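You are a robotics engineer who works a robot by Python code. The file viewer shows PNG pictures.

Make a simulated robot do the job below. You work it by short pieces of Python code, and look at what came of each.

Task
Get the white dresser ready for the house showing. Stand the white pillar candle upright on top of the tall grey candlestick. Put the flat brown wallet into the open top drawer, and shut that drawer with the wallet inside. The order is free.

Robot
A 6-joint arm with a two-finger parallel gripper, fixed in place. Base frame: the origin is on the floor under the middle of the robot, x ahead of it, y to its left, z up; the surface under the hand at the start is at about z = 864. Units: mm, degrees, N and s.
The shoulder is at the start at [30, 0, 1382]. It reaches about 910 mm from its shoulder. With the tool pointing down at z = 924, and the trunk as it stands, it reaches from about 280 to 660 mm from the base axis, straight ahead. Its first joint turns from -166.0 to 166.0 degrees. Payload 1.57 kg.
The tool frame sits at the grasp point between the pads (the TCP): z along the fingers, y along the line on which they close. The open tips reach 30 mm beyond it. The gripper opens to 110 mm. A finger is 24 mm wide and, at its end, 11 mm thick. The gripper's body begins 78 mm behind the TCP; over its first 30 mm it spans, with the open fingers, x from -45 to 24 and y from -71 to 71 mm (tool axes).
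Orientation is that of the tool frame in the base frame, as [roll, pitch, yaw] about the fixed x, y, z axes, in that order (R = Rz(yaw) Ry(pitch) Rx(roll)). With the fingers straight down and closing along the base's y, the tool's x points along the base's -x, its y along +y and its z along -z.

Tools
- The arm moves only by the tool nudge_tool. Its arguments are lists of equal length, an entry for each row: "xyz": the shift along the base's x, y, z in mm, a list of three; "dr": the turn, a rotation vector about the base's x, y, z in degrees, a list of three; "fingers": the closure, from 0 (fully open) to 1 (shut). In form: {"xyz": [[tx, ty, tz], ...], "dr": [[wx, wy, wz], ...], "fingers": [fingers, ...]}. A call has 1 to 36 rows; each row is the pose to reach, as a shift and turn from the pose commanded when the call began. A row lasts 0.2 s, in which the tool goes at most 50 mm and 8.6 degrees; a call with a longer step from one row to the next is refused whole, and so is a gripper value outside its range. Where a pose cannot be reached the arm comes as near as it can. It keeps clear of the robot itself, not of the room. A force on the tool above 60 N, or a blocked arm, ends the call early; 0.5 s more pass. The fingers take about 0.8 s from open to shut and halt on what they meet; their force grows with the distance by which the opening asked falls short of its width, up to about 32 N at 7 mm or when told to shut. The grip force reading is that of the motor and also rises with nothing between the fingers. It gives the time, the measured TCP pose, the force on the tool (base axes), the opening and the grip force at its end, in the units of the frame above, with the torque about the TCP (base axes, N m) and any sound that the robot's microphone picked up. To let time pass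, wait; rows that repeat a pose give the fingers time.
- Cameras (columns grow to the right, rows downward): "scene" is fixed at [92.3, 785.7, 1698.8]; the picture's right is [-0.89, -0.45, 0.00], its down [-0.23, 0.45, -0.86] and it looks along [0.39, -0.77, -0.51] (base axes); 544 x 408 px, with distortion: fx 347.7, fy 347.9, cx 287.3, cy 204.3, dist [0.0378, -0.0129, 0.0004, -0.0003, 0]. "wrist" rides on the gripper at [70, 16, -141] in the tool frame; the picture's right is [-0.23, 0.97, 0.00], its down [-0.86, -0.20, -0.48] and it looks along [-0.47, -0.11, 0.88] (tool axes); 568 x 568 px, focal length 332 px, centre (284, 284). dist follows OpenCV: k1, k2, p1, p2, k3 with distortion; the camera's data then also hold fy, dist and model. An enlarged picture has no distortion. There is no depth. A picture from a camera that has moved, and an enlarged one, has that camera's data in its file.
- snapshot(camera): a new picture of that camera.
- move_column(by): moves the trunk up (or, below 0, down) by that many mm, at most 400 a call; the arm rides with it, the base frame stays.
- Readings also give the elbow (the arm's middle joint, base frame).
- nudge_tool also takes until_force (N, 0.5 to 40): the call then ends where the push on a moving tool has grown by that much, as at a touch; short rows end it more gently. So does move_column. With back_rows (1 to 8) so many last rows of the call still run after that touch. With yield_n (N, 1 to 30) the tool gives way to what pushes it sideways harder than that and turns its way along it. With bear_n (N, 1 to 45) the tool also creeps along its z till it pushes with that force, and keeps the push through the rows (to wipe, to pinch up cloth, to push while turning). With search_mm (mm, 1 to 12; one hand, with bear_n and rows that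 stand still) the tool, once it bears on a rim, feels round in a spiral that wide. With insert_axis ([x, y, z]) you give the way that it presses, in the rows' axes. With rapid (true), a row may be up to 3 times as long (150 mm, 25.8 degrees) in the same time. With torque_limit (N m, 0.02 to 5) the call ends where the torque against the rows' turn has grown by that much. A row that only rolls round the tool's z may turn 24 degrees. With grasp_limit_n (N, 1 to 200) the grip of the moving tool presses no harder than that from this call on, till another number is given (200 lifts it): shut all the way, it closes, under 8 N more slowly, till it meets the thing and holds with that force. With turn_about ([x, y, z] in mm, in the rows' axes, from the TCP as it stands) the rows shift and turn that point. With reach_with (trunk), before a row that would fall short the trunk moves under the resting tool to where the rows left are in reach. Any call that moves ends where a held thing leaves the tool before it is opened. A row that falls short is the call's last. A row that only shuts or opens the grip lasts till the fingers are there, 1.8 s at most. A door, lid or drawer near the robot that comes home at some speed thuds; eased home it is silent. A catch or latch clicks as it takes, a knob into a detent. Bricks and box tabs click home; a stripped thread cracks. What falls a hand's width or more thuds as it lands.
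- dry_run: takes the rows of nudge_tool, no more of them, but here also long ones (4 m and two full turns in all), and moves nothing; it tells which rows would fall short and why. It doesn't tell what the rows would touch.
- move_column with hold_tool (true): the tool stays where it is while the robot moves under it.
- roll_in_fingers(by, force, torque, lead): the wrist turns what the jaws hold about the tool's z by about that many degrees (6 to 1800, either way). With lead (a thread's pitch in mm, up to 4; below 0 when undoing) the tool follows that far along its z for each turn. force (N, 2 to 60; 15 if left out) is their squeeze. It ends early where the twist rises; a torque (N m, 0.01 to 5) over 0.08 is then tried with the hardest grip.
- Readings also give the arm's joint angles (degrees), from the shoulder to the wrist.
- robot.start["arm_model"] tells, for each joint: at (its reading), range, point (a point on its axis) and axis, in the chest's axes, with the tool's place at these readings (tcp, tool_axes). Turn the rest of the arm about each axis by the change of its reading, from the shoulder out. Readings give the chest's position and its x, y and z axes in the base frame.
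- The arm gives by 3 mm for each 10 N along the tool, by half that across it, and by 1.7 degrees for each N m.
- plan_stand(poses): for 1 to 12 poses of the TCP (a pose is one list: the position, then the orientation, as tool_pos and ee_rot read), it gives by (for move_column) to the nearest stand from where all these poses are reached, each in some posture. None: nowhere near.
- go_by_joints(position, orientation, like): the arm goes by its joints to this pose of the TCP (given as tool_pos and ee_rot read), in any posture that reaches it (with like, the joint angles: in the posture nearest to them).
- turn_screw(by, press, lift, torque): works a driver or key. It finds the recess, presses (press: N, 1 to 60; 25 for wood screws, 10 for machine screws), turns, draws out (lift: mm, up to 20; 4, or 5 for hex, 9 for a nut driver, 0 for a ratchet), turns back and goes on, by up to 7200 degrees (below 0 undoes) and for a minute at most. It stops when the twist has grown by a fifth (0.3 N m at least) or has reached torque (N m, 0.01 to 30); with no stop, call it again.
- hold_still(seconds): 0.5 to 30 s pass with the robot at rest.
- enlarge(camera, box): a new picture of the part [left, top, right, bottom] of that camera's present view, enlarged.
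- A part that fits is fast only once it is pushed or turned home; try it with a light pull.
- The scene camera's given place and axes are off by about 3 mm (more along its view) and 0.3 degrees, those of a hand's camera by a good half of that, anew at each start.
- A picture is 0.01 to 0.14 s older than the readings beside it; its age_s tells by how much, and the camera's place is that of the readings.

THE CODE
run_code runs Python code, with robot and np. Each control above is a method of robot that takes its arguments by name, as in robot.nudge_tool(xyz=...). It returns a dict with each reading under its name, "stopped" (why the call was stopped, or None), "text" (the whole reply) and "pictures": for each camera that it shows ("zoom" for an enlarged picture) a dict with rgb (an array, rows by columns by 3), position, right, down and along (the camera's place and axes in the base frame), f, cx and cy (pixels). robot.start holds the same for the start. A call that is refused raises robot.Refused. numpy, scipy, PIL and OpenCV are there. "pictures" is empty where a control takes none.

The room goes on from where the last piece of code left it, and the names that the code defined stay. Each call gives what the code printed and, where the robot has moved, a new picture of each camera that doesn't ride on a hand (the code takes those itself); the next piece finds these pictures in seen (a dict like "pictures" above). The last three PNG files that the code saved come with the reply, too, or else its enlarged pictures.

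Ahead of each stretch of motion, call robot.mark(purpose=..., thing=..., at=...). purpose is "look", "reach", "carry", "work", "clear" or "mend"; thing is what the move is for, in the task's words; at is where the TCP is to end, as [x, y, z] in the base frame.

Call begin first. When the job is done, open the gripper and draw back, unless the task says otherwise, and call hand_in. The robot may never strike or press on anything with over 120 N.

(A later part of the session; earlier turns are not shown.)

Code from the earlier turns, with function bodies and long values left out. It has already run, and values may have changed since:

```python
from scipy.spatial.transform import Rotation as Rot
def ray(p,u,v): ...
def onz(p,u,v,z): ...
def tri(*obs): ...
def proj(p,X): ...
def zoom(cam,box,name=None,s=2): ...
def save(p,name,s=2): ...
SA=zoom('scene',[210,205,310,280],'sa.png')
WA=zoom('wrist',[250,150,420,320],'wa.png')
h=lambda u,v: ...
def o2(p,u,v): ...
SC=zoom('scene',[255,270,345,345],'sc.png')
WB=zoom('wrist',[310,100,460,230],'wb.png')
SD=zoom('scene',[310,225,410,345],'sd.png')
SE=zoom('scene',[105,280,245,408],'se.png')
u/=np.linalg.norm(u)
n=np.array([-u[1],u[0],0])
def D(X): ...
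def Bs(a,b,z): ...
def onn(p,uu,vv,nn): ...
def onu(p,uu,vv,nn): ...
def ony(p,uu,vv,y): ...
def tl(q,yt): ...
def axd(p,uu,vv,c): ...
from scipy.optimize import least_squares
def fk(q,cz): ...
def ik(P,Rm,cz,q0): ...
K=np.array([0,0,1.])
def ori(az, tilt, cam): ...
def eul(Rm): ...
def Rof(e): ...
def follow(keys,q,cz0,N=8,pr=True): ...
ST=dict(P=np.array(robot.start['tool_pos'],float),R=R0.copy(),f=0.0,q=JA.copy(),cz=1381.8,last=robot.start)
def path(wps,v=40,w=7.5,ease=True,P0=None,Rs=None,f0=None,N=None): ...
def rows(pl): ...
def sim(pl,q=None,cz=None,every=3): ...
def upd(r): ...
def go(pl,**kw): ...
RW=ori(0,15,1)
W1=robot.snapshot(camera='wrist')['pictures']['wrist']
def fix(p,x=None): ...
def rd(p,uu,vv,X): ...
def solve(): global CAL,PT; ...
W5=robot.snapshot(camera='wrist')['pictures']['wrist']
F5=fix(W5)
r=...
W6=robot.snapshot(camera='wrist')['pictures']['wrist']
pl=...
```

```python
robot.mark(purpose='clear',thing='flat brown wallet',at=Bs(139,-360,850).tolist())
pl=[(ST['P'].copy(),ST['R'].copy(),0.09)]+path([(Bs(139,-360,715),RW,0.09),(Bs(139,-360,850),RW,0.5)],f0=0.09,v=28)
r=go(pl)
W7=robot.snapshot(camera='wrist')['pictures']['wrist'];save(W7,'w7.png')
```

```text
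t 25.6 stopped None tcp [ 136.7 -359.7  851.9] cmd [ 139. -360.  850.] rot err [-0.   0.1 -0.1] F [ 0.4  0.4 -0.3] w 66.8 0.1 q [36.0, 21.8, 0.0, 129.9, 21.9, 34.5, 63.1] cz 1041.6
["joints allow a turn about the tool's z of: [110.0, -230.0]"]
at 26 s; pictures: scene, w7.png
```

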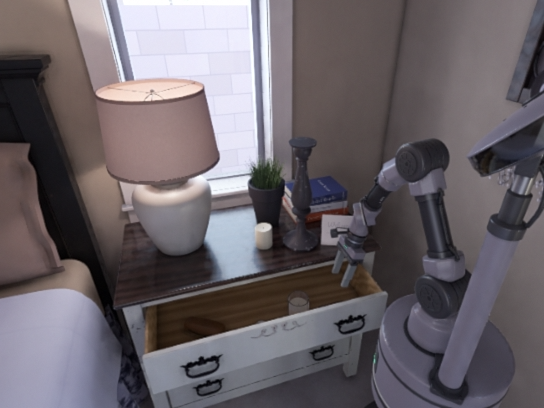

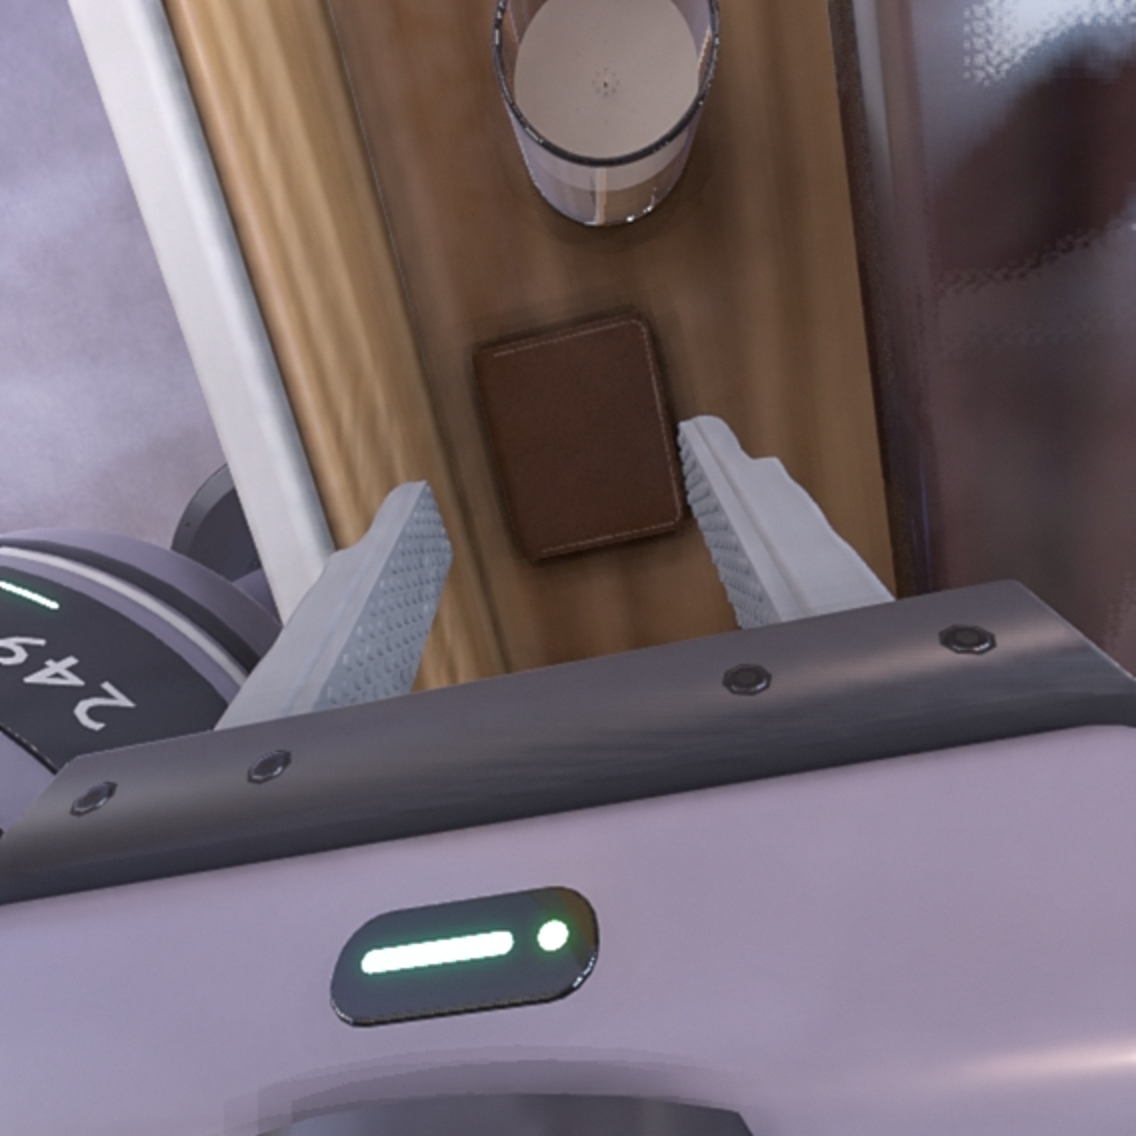

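```python
def hand_pts(w):
    P=[]
    for s in (-1,1):
        for z in np.linspace(30,-78,10):
            for x in (-12,12):
                for y in (w/2,w/2+(11 if z>0 else 16)): P.append((x,s*y,z))
    for x in (-23,23):
        for y in np.linspace(-57,57,5):
            for z in (-78,-100,-124): P.append((x,y,z))
    for y in (-25,25):
        for z in (-80,-118): P.append((-45,y,z))
    for a in np.radians(np.arange(0,360,30)):
        for z in (-130,-165,-200): P.append((37*np.cos(a),37*np.sin(a),z))
        for z in (-225,-243,-275): P.append((50*np.cos(a),50*np.sin(a),z))
    for x in (60,95):
        for y in (0,35):
            for z in (-133,-172): P.append((x,y,z))
    return np.array(P,float)
UN=np.c_[u,n,K]
def dbox(X,lo,hi): return np.linalg.norm(np.maximum(np.maximum(np.array(lo)-X,X-np.array(hi)),0),axis=1).min()
def dcyl(X,c,rad,z0,z1): return np.hypot(np.maximum(np.hypot(X[:,0]-c[0],X[:,1]-c[1])-rad,0),np.maximum(np.maximum(z0-X[:,2],X[:,2]-z1),0)).min()
def clear(pl,nf=-257,extra=None):
    out={}
    for p,R,f in pl:
        H=hand_pts(110*(1-f))
        if extra is not None: H=np.r_[H,extra]
        X=(p+H@R.T)@UN
        d=dict(panel=dbox(X,(-3,nf-30,625),(817,nf,803)),top=dbox(X,(-75,-930,835),(897,-433,864)),stick=min(dcyl(X,(218,-566),71,864,900),dcyl(X,(218,-566),40,864,1281),dcyl(X,(218,-566),49,1268,1281)),
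               lamp=min(dcyl(X,(672,-710),140,864,1150),dcyl(X,(672,-710),187,1205,1455)),plant=dcyl(X,(302,-750),82,864,1170),card=dbox(X,(20,-600,864),(152,-465,965)))
        for k in d: out[k]=min(out.get(k,1e9),round(d[k]))
    return out
RP=ori(-90,45,-1)
Rmid=Rot.from_rotvec(np.radians([0,0,40])).as_matrix()@ori(0,3,1)
pl=path([(Bs(235,-295,880),Rmid,1),(Bs(365,-205,835),ori(-100,28,-1),1),(Bs(400,-208,742),RP,1)],v=38)
print(clear(pl));sim(pl,every=4);t_=robot.dry_run(**rows(pl))['text'];print(t_)
if 'every row is in reach' in t_ and clear(pl)['panel']>12:
    robot.mark(purpose='reach',thing='open top drawer',at=Bs(400,-208,742).tolist())
    r=go(pl)
    W8=robot.snapshot(camera='wrist')['pictures']['wrist'];save(W8,'w8.png')
    SP=zoom('scene',[190,230,400,390],'sp.png')
```

```text
{'panel': 19, 'top': 35, 'stick': 103, 'lamp': 366, 'plant': 288, 'card': 50}
0 [ 144. -356.  853.] [ 34.  21.   0. 130.  21.  35.  64.] e 0.0 elb [  50. -176. 1349.] wr [  84. -358. 1089.]
4 [ 204. -316.  877.] [ 18.  17.   0. 129.   2.  41.  68.] e 0.0 elb [  82. -143. 1359.] wr [ 176. -330. 1118.]
8 [ 275. -263.  876.] [ -4.  18.   0. 128. -17.  40.  81.] e 0.0 elb [ 126. -112. 1358.] wr [ 285. -250. 1118.]
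12 [ 349. -208.  846.] [-30.  26.   0. 126. -52.  40. 114.] e 0.0 elb [ 198.  -70. 1334.] wr [ 372. -119. 1071.]
16 [ 397. -207.  754.] [-42.  50.   0. 120. -95.  51. 152.] e 0.0 elb [ 306.  -36. 1235.] wr [399. -41. 930.]
17 [ 400. -208.  742.] [-43.  53.   0. 119. -97.  53. 154.] e 0.0 elb [ 316.  -33. 1221.] wr [400. -36. 914.]
rows 18 max joint step 12.8
every row is in reach
t 30.0 stopped None tcp [ 399.  -206.9  744.4] cmd [ 400. -208.  742.] rot err [ 0.  -0.2 -0.2] F [ 0.5 -0.9 -0.3] w 0.1 24.9 q [-43.2, 52.3, 0.0, 119.0, -97.2, 53.1, 153.8] cz 1041.7
["joints allow a turn about the tool's z of: [20.0, -320.0]"]
at 30 s; pictures: scene, w8.png, sp.png
```

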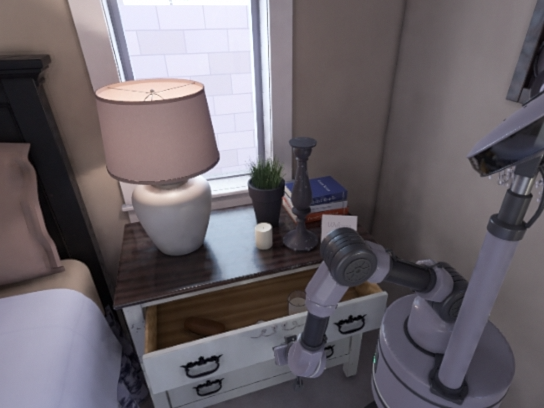

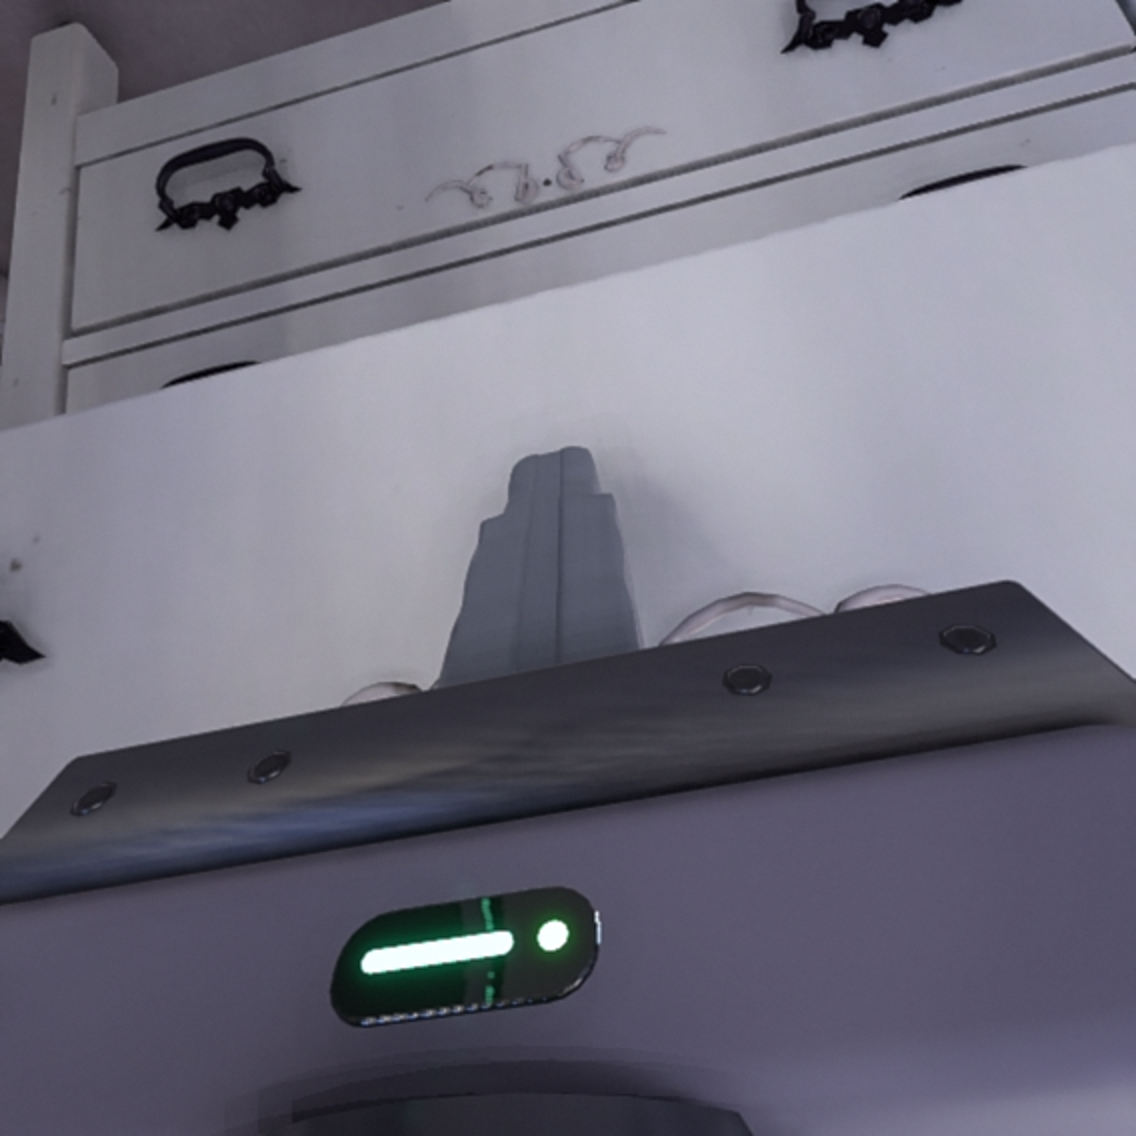

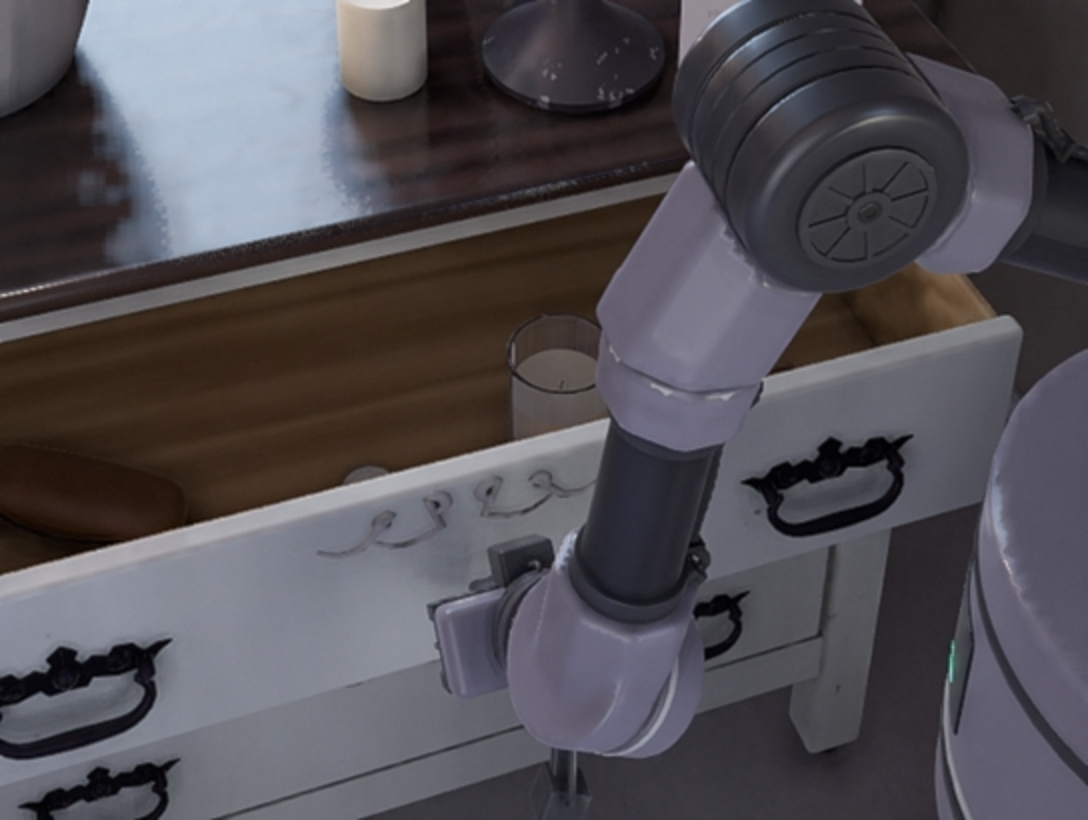

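```python
F8=fix(W8)
for a,b in [((782,51),(fix(SE),858,631)),((158,229),(fix(SP),748,592)),((782,51),(fix(SP),178,760))]:
    X,e=tri(o2(F8,*a),o2(*b));print(D(X),e)
X,e=tri(o2(F8,45,656),o2(fix(SP),744,481));print('open face',D(X),e)
print('top rail',[D(onz(*o2(fix(p),*q),808)) for p,q in [(SD,(560,220)),(SE,(331,177))]])
robot.mark(purpose='work',thing='open top drawer',at=Bs(400,-425,742).tolist())
ns=[-216,-223,-229,-236,-245]+list(np.arange(-257,-386,-13))+[-384,-390,-394]
print(ns)
r=go([(Bs(400,x,742),RP,1.0) for x in ns])
W9=robot.snapshot(camera='wrist')['pictures']['wrist'];save(W9,'w9.png')
SQ=zoom('scene',[110,220,400,408],'sq.png')
```

```text
[ 593.  -462.1  308.7] [0.0, 0.0]
[  89.6 -443.4  334.5] [0.3, 0.3]
[ 594.4 -464.8  304.8] [0.4, 0.4]
open face [ 209.6 -254.1  730.1] [0.2, 0.2]
top rail [array([  -4.7, -459.3,  808. ]), array([ 820.8, -459.6,  808. ])]
[-216, -223, -229, -236, -245, np.int64(-257), np.int64(-270), np.int64(-283), np.int64(-296), np.int64(-309), np.int64(-322), np.int64(-335), np.int64(-348), np.int64(-361), np.int64(-374), -384, -390, -394]
t 33.9 stopped None tcp [ 397.2 -391.5  743.8] cmd [ 400. -394.  742.] rot err [ 0.1  0.1 -0.3] F [-0.7  4.1 -0.5] w 0.1 24.8 q [-17.2, 55.0, 0.0, 108.7, -112.4, 45.9, 145.0] cz 1041.7
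["joints allow a turn about the tool's z of: [20.0, -310.0]"]
at 34 s; pictures: scene, w9.png, sq.png
```

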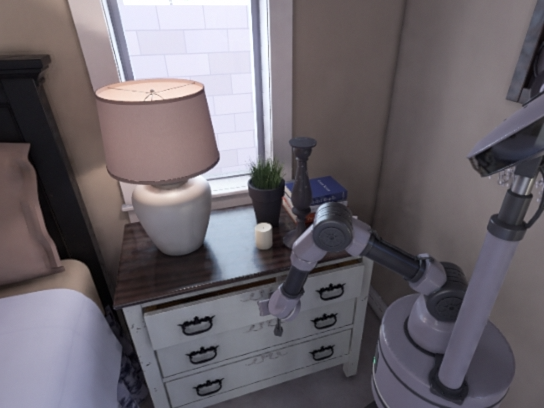

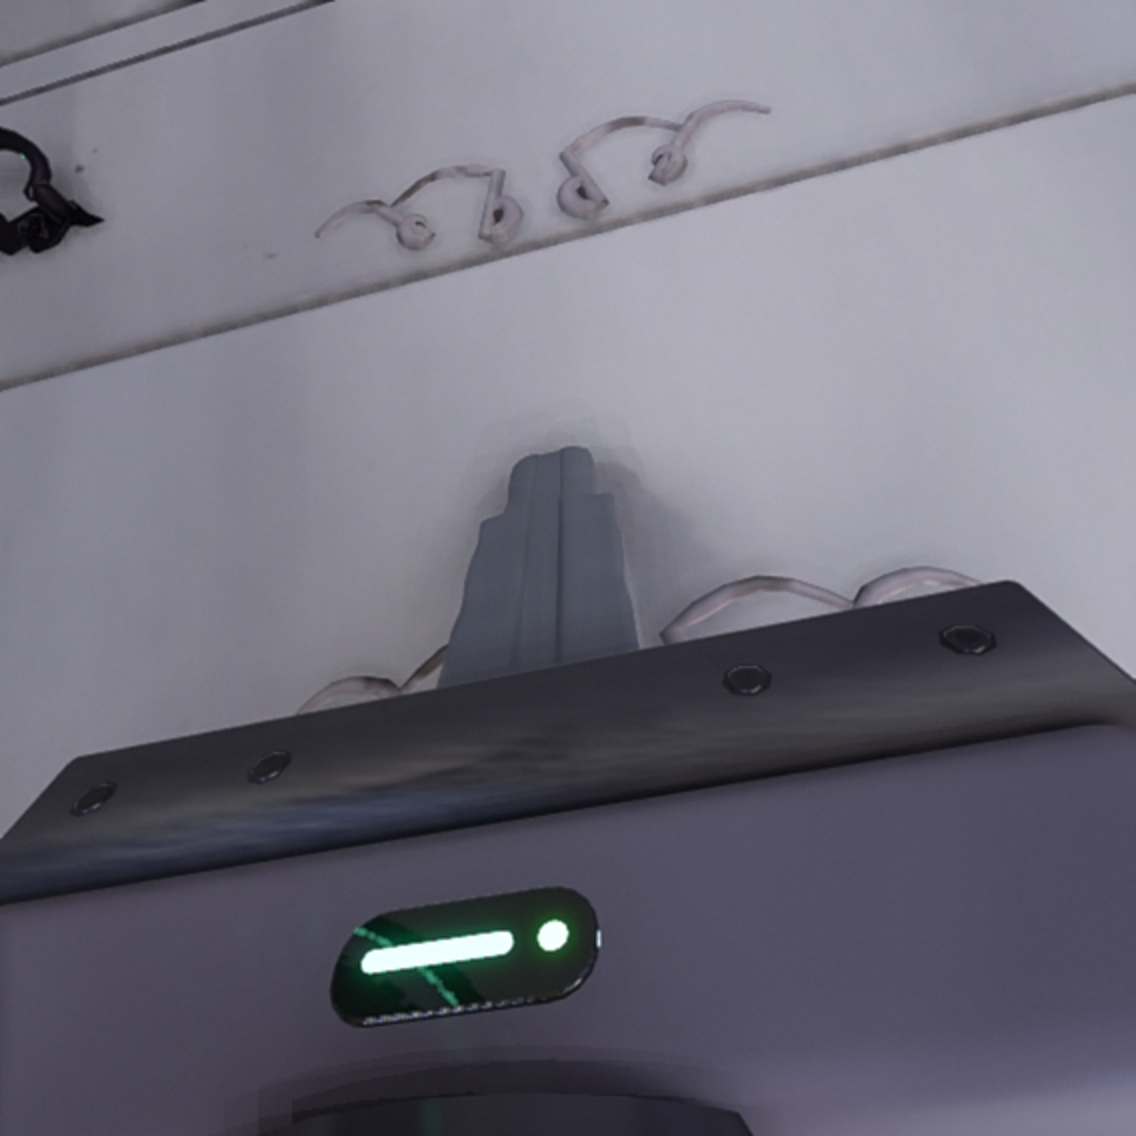

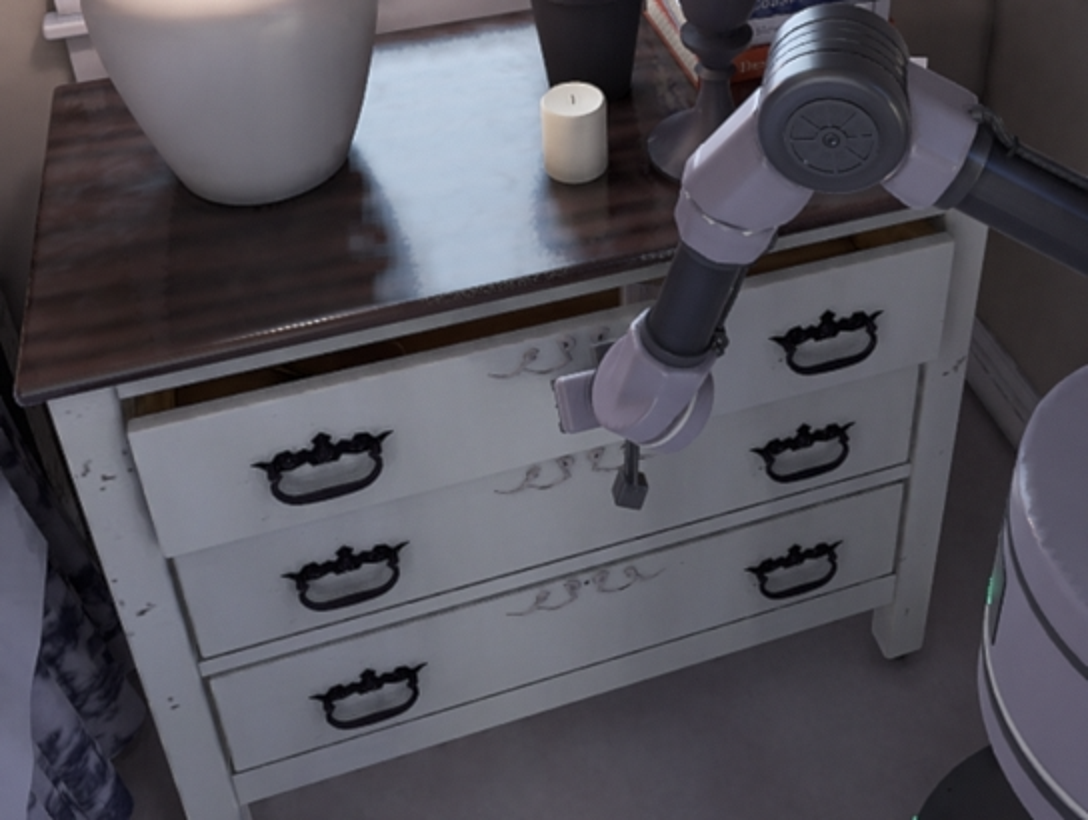

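```python
pl=[(Bs(400,x,742),RP,1.0) for x in list(np.arange(-399,-425,-5))+list(np.arange(-427,-446,-3))]
print(clear(pl[-3:],nf=-600))
r=go(pl,until_force=11)
W10=robot.snapshot(camera='wrist')['pictures']['wrist'];save(W10,'w10.png')
SR=zoom('scene',[110,220,400,408],'sr.png')
```

```text
{'panel': 125, 'top': 14, 'stick': 141, 'lamp': 238, 'plant': 247, 'card': 206}
t 36.5 stopped stopped in row 11: the force on the tool changed by as much as was asked; the commanded pose now lies on the row's line, as far along as the tool got tcp [ 397.7 -427.5  743.2] cmd [ 397.7 -427.5  743.2] rot err [0. 0. 0.] F [-0.4  5.1 -1.4] w 0.1 24.8 q [-13.3, 56.2, 0.0, 104.5, -112.3, 43.9, 141.3] cz 1041.7
["joints allow a turn about the tool's z of: [30.0, -310.0]", 'heard: thud', "stopped in row 11: the force on the tool changed by as much as was asked; the commanded pose now lies on the row's line, as far along as the tool got"]
at 37 s; pictures: scene, w10.png, sr.png
```

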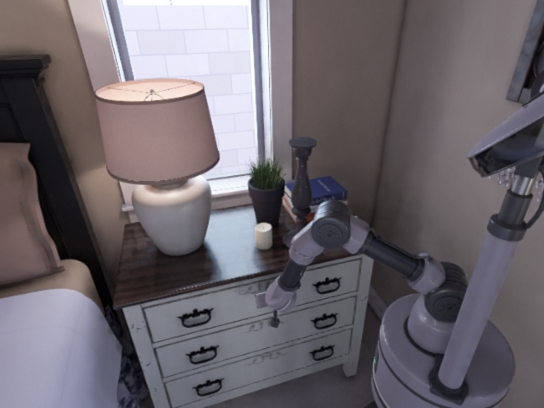

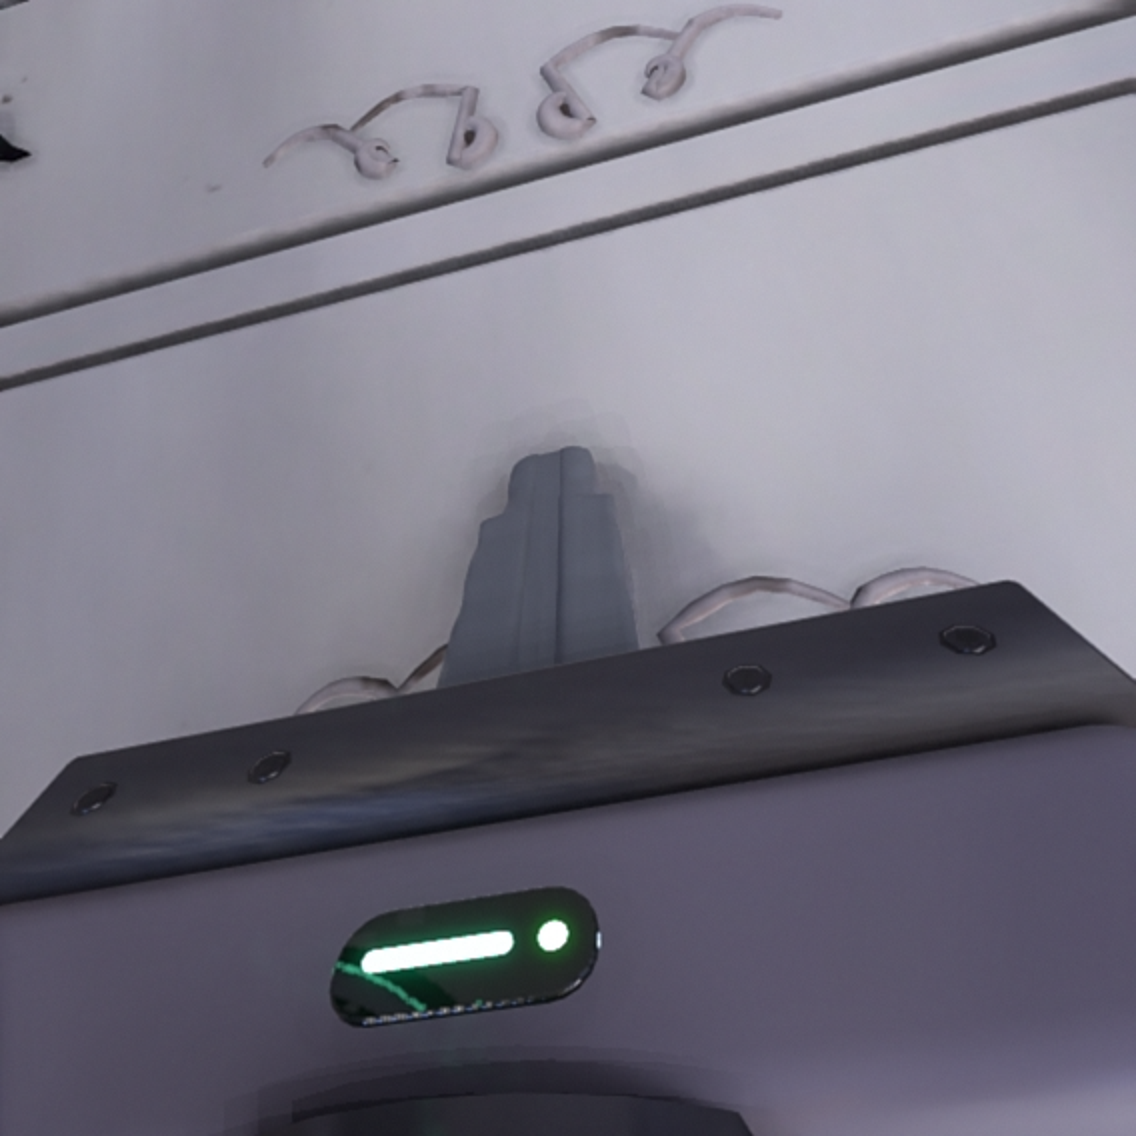

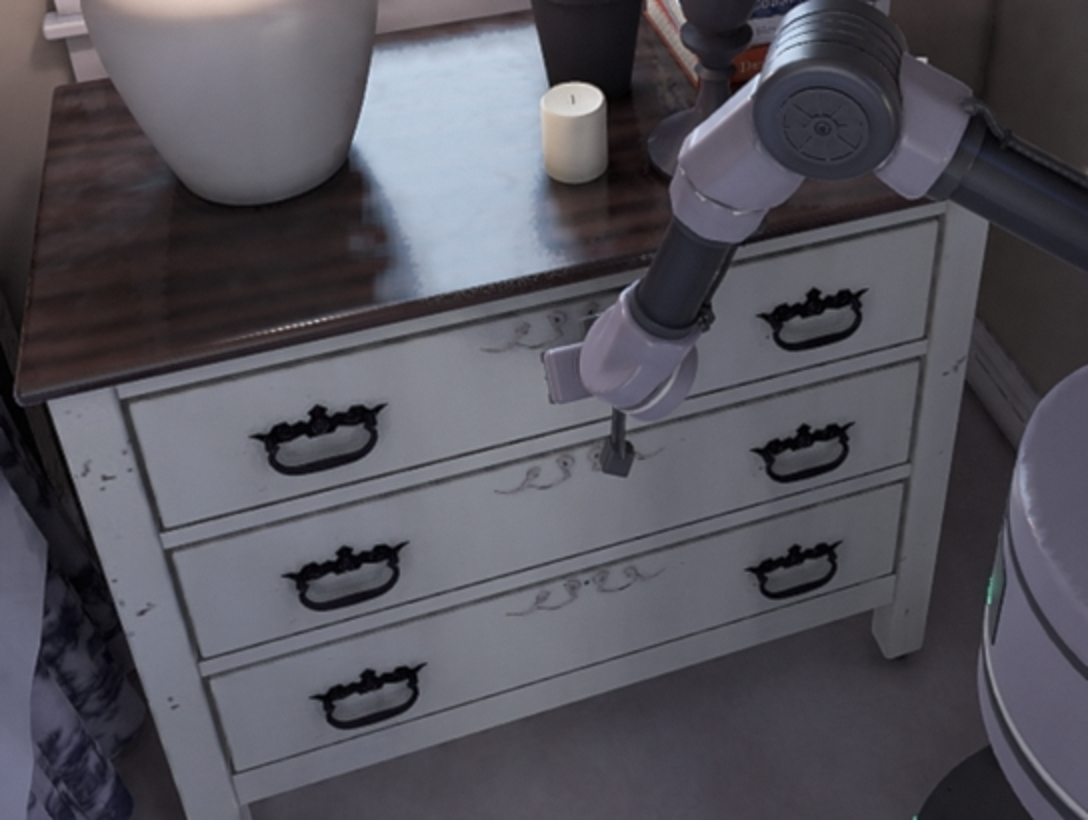

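```python
pl=path([(Bs(396,-392,765),RP,1),(Bs(388,-368,850),RP,0.75),(Bs(374,-410,925),RP,0.3),(Bs(364,-505,928),RP,0.16)],v=36)
print(clear(pl,nf=-458),clear(pl[1:],nf=-458));sim(pl,every=2);t_=robot.dry_run(**rows(pl))['text'];print(t_)
if 'every row is in reach' in t_ and clear(pl,nf=-458)['top']>15:
    robot.mark(purpose='reach',thing='white pillar candle',at=Bs(363.6,-593,908).tolist())
    r=go(pl)
    W11=robot.snapshot(camera='wrist')['pictures']['wrist'];save(W11,'w11.png')
    SS=zoom('scene',[210,190,330,280],'ss.png')
```

```text
{'panel': 12, 'top': 28, 'stick': 28, 'lamp': 166, 'plant': 133, 'card': 150} {'panel': 32, 'top': 28, 'stick': 28, 'lamp': 166, 'plant': 133, 'card': 150}
0 [ 397. -417.  748.] [ -14.   55.    0.  106. -112.   44.  142.] e 0.0 elb [ 281. -176. 1208.] wr [ 398. -245.  920.]
2 [ 394. -380.  791.] [ -19.   47.    0.  113. -108.   46.  140.] e 0.0 elb [ 268. -145. 1249.] wr [ 394. -208.  962.]
4 [ 387. -369.  860.] [-19.  36.   0. 117. -98.  46. 129.] e 0.0 elb [ 229. -121. 1298.] wr [ 387. -197. 1032.]
6 [ 376. -401.  921.] [-15.  28.   0. 116. -90.  45. 114.] e 0.0 elb [ 189. -120. 1327.] wr [ 376. -229. 1093.]
8 [ 366. -470.  928.] [ -6.  31.   0. 108. -88.  40. 106.] e 0.0 elb [ 184. -152. 1316.] wr [ 366. -298. 1100.]
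10 [ 364. -505.  928.] [ -3.  34.   0. 103. -85.  38. 101.] e 0.0 elb [ 184. -170. 1307.] wr [ 364. -333. 1100.]
rows 11 max joint step 7.6
every row is in reach
t 39.3 stopped None tcp [ 364.9 -506.1  928.9] cmd [ 364. -505.  928.] rot err [-0.3 -0.2  0.2] F [-0.1 -0.4  0.1] w 95.6 0.0 q [-2.8, 33.7, 0.0, 103.5, -86.1, 38.0, 101.6] cz 1041.7
["joints allow a turn about the tool's z of: [70.0, -270.0]"]
at 39 s; pictures: scene, w11.png, ss.png
```

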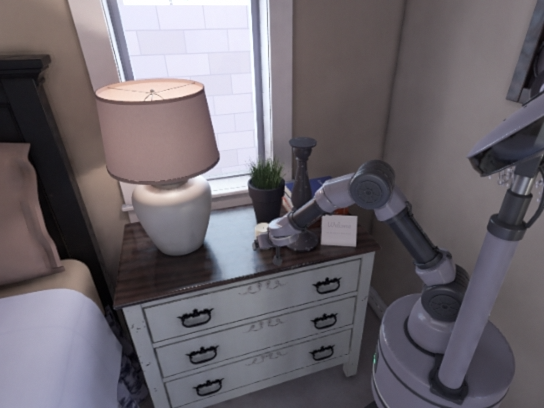

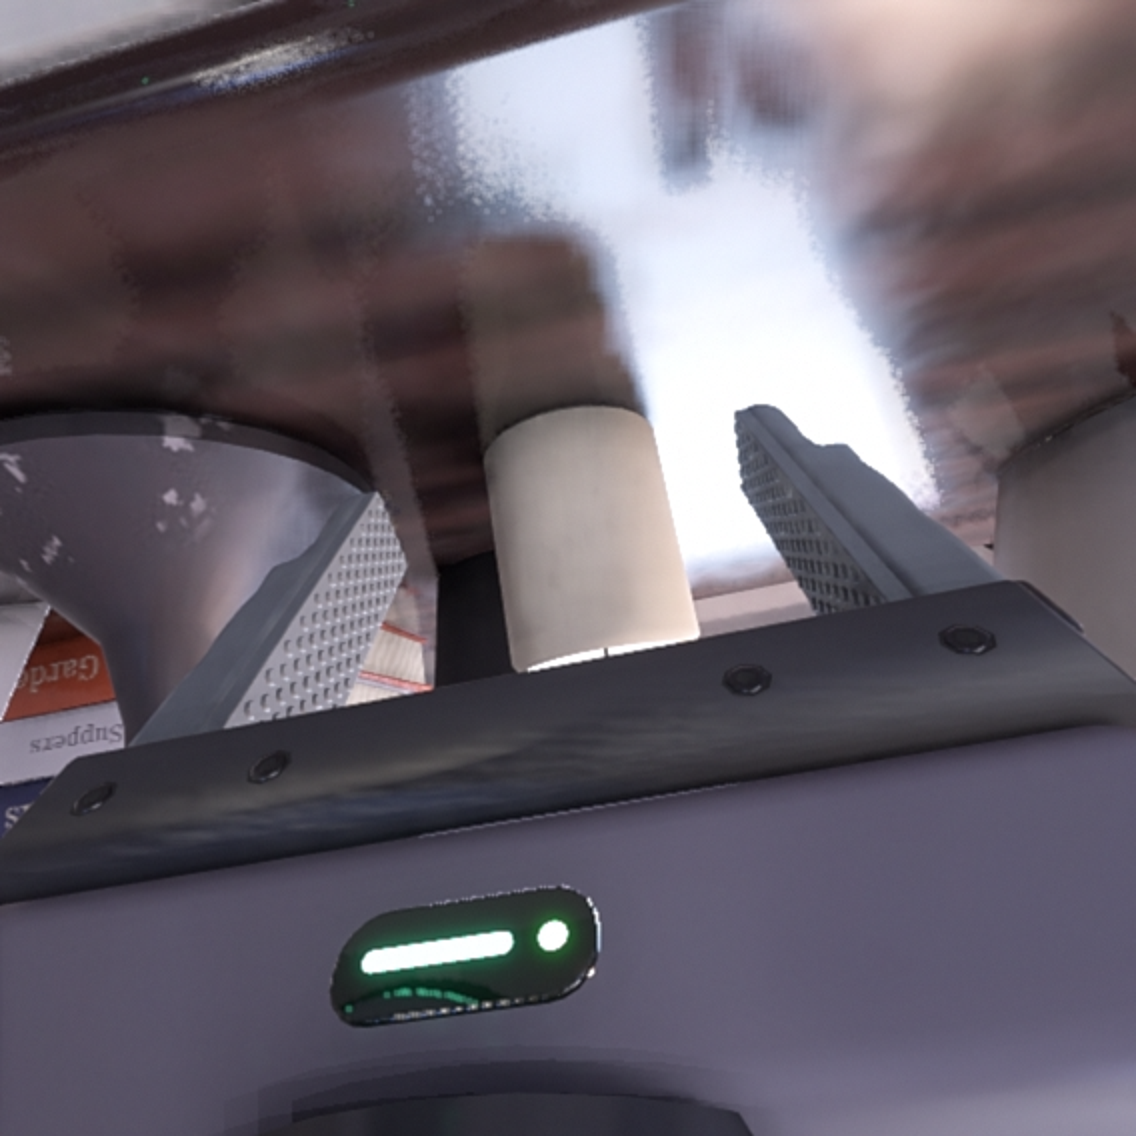

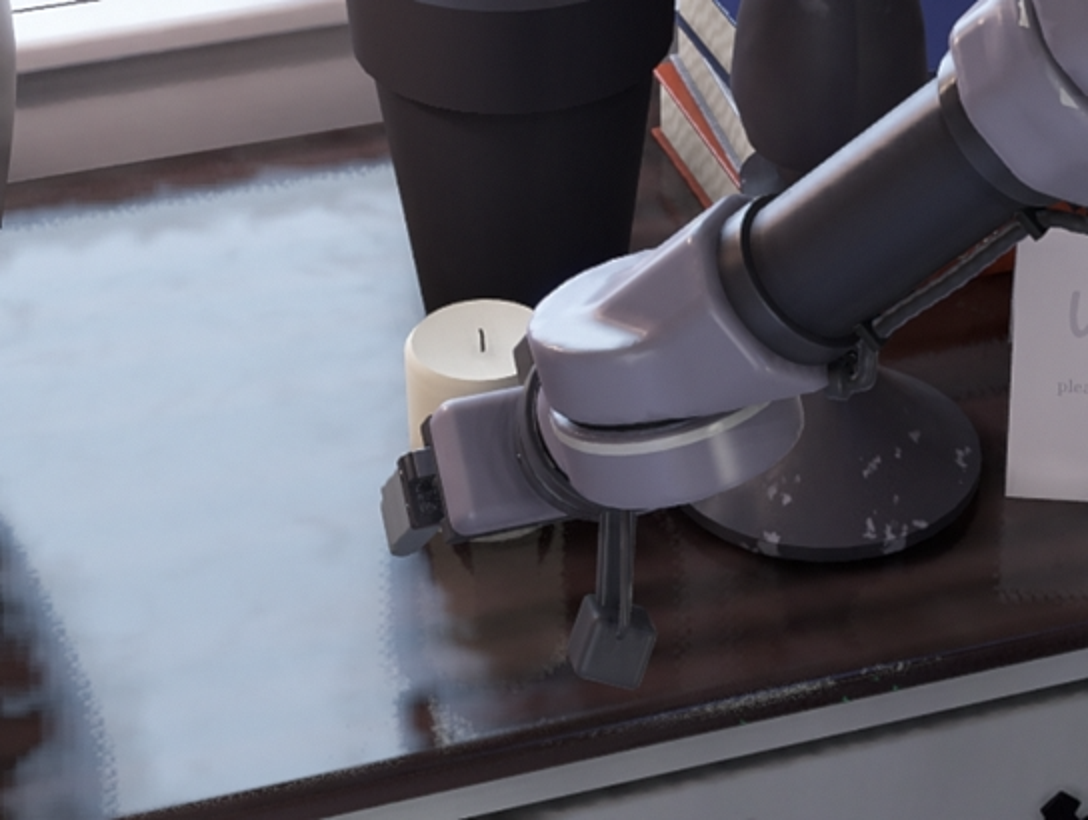

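```python
def sd(p,uu,vv,c):
    o,d=ray(p,uu/2-.25,vv/2-.25);hh=d[:2]/np.linalg.norm(d[:2]);return abs(hh[0]*(c[1]-o[1])-hh[1]*(c[0]-o[0]))
F11=fix(W11)
sil=[(F11,485,470),(F11,511,655),(F11,657,436),(F11,698,628),(fix(SA),486,265),(fix(SA),675,255),(fix(SA),497,440),(fix(SA),678,430)]
def res(x):
    c=Bs(x[0],x[1],0)
    e=[sd(*s_,c)-x[2] for s_ in sil]
    e.append(np.linalg.norm((onz(*o2(F11,566,406),863.6)-c)[:2])-x[2]+1)
    e.append(np.linalg.norm((onz(*o2(fix(SA),588,487),863.6)-c)[:2])-x[2]+1)
    e+=list((onz(*o2(fix(WA),630,681),946)-c)[:2])+list((onz(*o2(fix(W1),734,495),942)-c)[:2])
    return e
s_=least_squares(res,[363,-593,33]);print(s_.x.round(1),s_.fun.round(1))
print('top front rim',D(onn(*o2(F11,605,647),s_.x[1]+31)))
```

```text
[ 363.  -592.2   33.2] [ 0.5  0.4 -0.3 -0.9  0.1 -0.1 -0.  -0.8  0.6  0.5  1.5  0.2 -0.3 -0.2]
top front rim [ 364.9 -561.2  946.2]
at 39 s; pictures: none, as the robot has not moved
```

```python
pl=path([(Bs(362.6,-560,917),RP,0.16),(Bs(362.6,-591.7,909),RP,0.16)],v=24)
print(clear(pl,nf=-458))
r=go(pl)
e=D(r['tool_pos'])-[363,-592.2,910];print(e)
if np.abs(e).max()<3.5 and not r['stopped']:
    r=go([(ST['P'].copy(),RP,1.0)],grasp_limit_n=20)
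    GR=r
W12=robot.snapshot(camera='wrist')['pictures']['wrist'];save(W12,'w12.png')
```

```text
{'panel': 101, 'top': 15, 'stick': 13, 'lamp': 127, 'plant': 47, 'card': 148}
t 41.0 stopped None tcp [ 363.2 -593.   910.7] cmd [ 362.6 -591.7  909. ] rot err [-0.2 -0.1  0.2] F [ 0.4 -0.3 -0.6] w 92.1 0.1 q [4.2, 43.9, 0.0, 87.7, -78.6, 34.2, 89.4] cz 1041.7
["joints allow a turn about the tool's z of: [80.0, -260.0]"]
[ 0.2 -0.8  0.7]
t 42.5 stopped None tcp [ 363.  -593.1  910.6] cmd [ 362.6 -591.7  909. ] rot err [-0.2 -0.1  0.2] F [-0.1 -0.4  0.2] w 65.2 20.0 q [4.3, 43.9, 0.0, 87.7, -78.7, 34.2, 89.5] cz 1041.7
['mean force: [0.12, -0.27, 0.07]', "joints allow a turn about the tool's z of: [80.0, -260.0]"]
at 43 s; pictures: scene, w12.png
```

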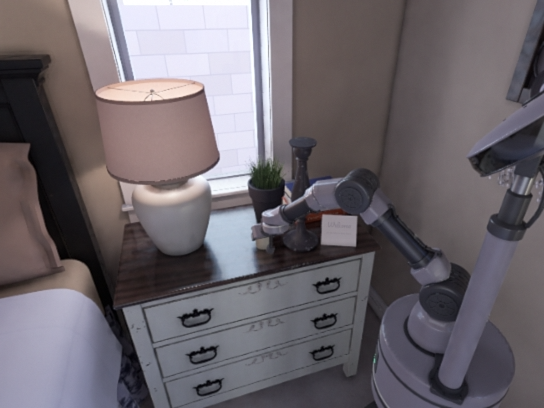

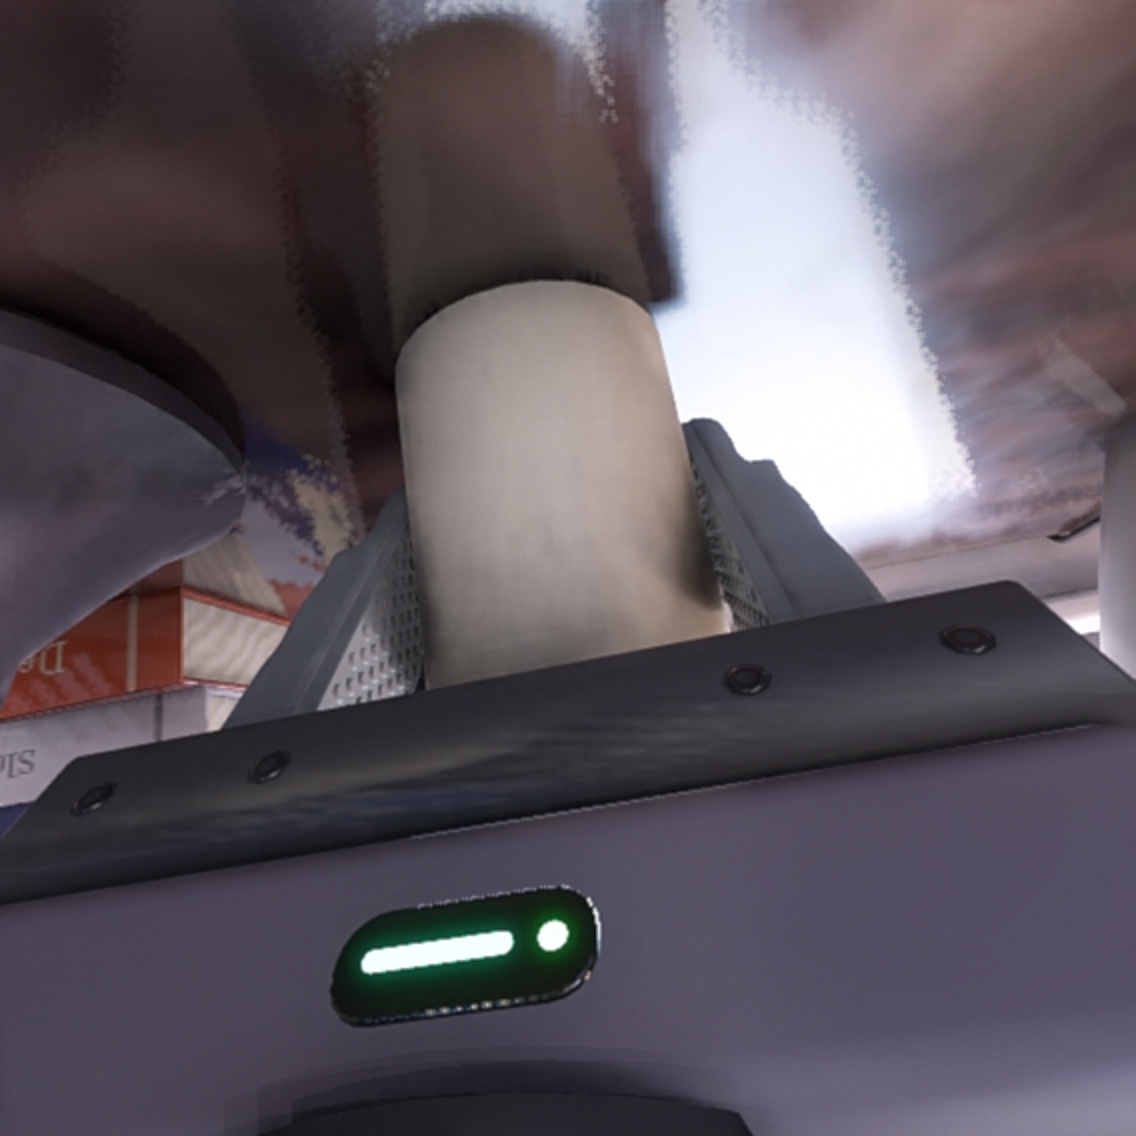

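```python
cpts=np.array([Bs(33*np.cos(a),33*np.sin(a),z) for a in np.radians(np.arange(0,360,20)) for z in (-47,-20,10,36)])@RP
pl=path([(Bs(363,-585,950),RP,1),(Bs(358,-530,1110),RP,1),(Bs(328,-468,1290),RP,1),(Bs(280,-478,1356),RP,1),(Bs(228,-548,1356),RP,1),(Bs(218,-565.5,1347),RP,1)],v=32)
c_=clear(pl[1:],nf=-458,extra=cpts);print(c_,[clear([x],nf=-458,extra=cpts)['stick'] for x in pl]);sim(pl,every=3);t_=robot.dry_run(**rows(pl))['text'];print(t_)
if 'every row is in reach' in t_ and c_['stick']>15:
    robot.mark(purpose='carry',thing='white pillar candle',at=Bs(218,-566,1328).tolist())
    r=go(pl)
    W13=robot.snapshot(camera='wrist')['pictures']['wrist'];save(W13,'w13.png')
    SU=zoom('scene',[255,98,345,165],'su.png')
```

```text
{'panel': 112, 'top': 29, 'stick': 19, 'lamp': 152, 'plant': 60, 'card': 155} [43, 43, 48, 54, 58, 62, 68, 72, 73, 76, 74, 70, 69, 64, 53, 43, 30, 28, 28, 24, 19]
0 [ 363. -590.  919.] [  4.  43.   0.  88. -77.  35.  87.] e 0.0 elb [ 190. -218. 1269.] wr [ 363. -418. 1091.]
3 [ 362. -571. 1001.] [  3.  33.   0.  88. -66.  41.  72.] e 0.0 elb [ 168. -184. 1308.] wr [ 362. -399. 1173.]
6 [ 359. -537. 1090.] [  0.  24.   0.  87. -59.  51.  58.] e 0.0 elb [ 142. -145. 1340.] wr [ 359. -365. 1262.]
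9 [ 352. -502. 1178.] [ -2.  17.   0.  82. -57.  64.  45.] e 0.0 elb [ 119. -112. 1360.] wr [ 352. -330. 1350.]
12 [ 335. -470. 1266.] [ -4.  12.   0.  72. -58.  79.  32.] e 0.0 elb [ 101.  -92. 1370.] wr [ 335. -299. 1437.]
15 [ 293. -474. 1349.] [  1.  13.   0.  55. -58.  93.  13.] e 0.0 elb [  98. -101. 1368.] wr [ 293. -302. 1521.]
18 [ 233. -540. 1356.] [ 13.  17.   0.  47. -49.  91.   2.] e 0.0 elb [  92. -137. 1359.] wr [ 233. -368. 1528.]
20 [ 218. -566. 1347.] [ 17.  19.   0.  46. -46.  88.   0.] e 0.0 elb [  91. -153. 1353.] wr [ 218. -394. 1519.]
rows 21 max joint step 6.4
every row is in reach
t 47.2 stopped None tcp [ 218.8 -565.4 1346.8] cmd [ 218.  -565.5 1347. ] rot err [-0.3  0.   0.1] F [ 0.6 -0.6 -2.6] w 65.2 19.4 q [16.7, 19.3, 0.0, 46.1, -46.3, 88.0, 0.6] cz 1041.7
["joints allow a turn about the tool's z of: [170.0, -170.0]"]
at 47 s; pictures: scene, w13.png, su.png
```

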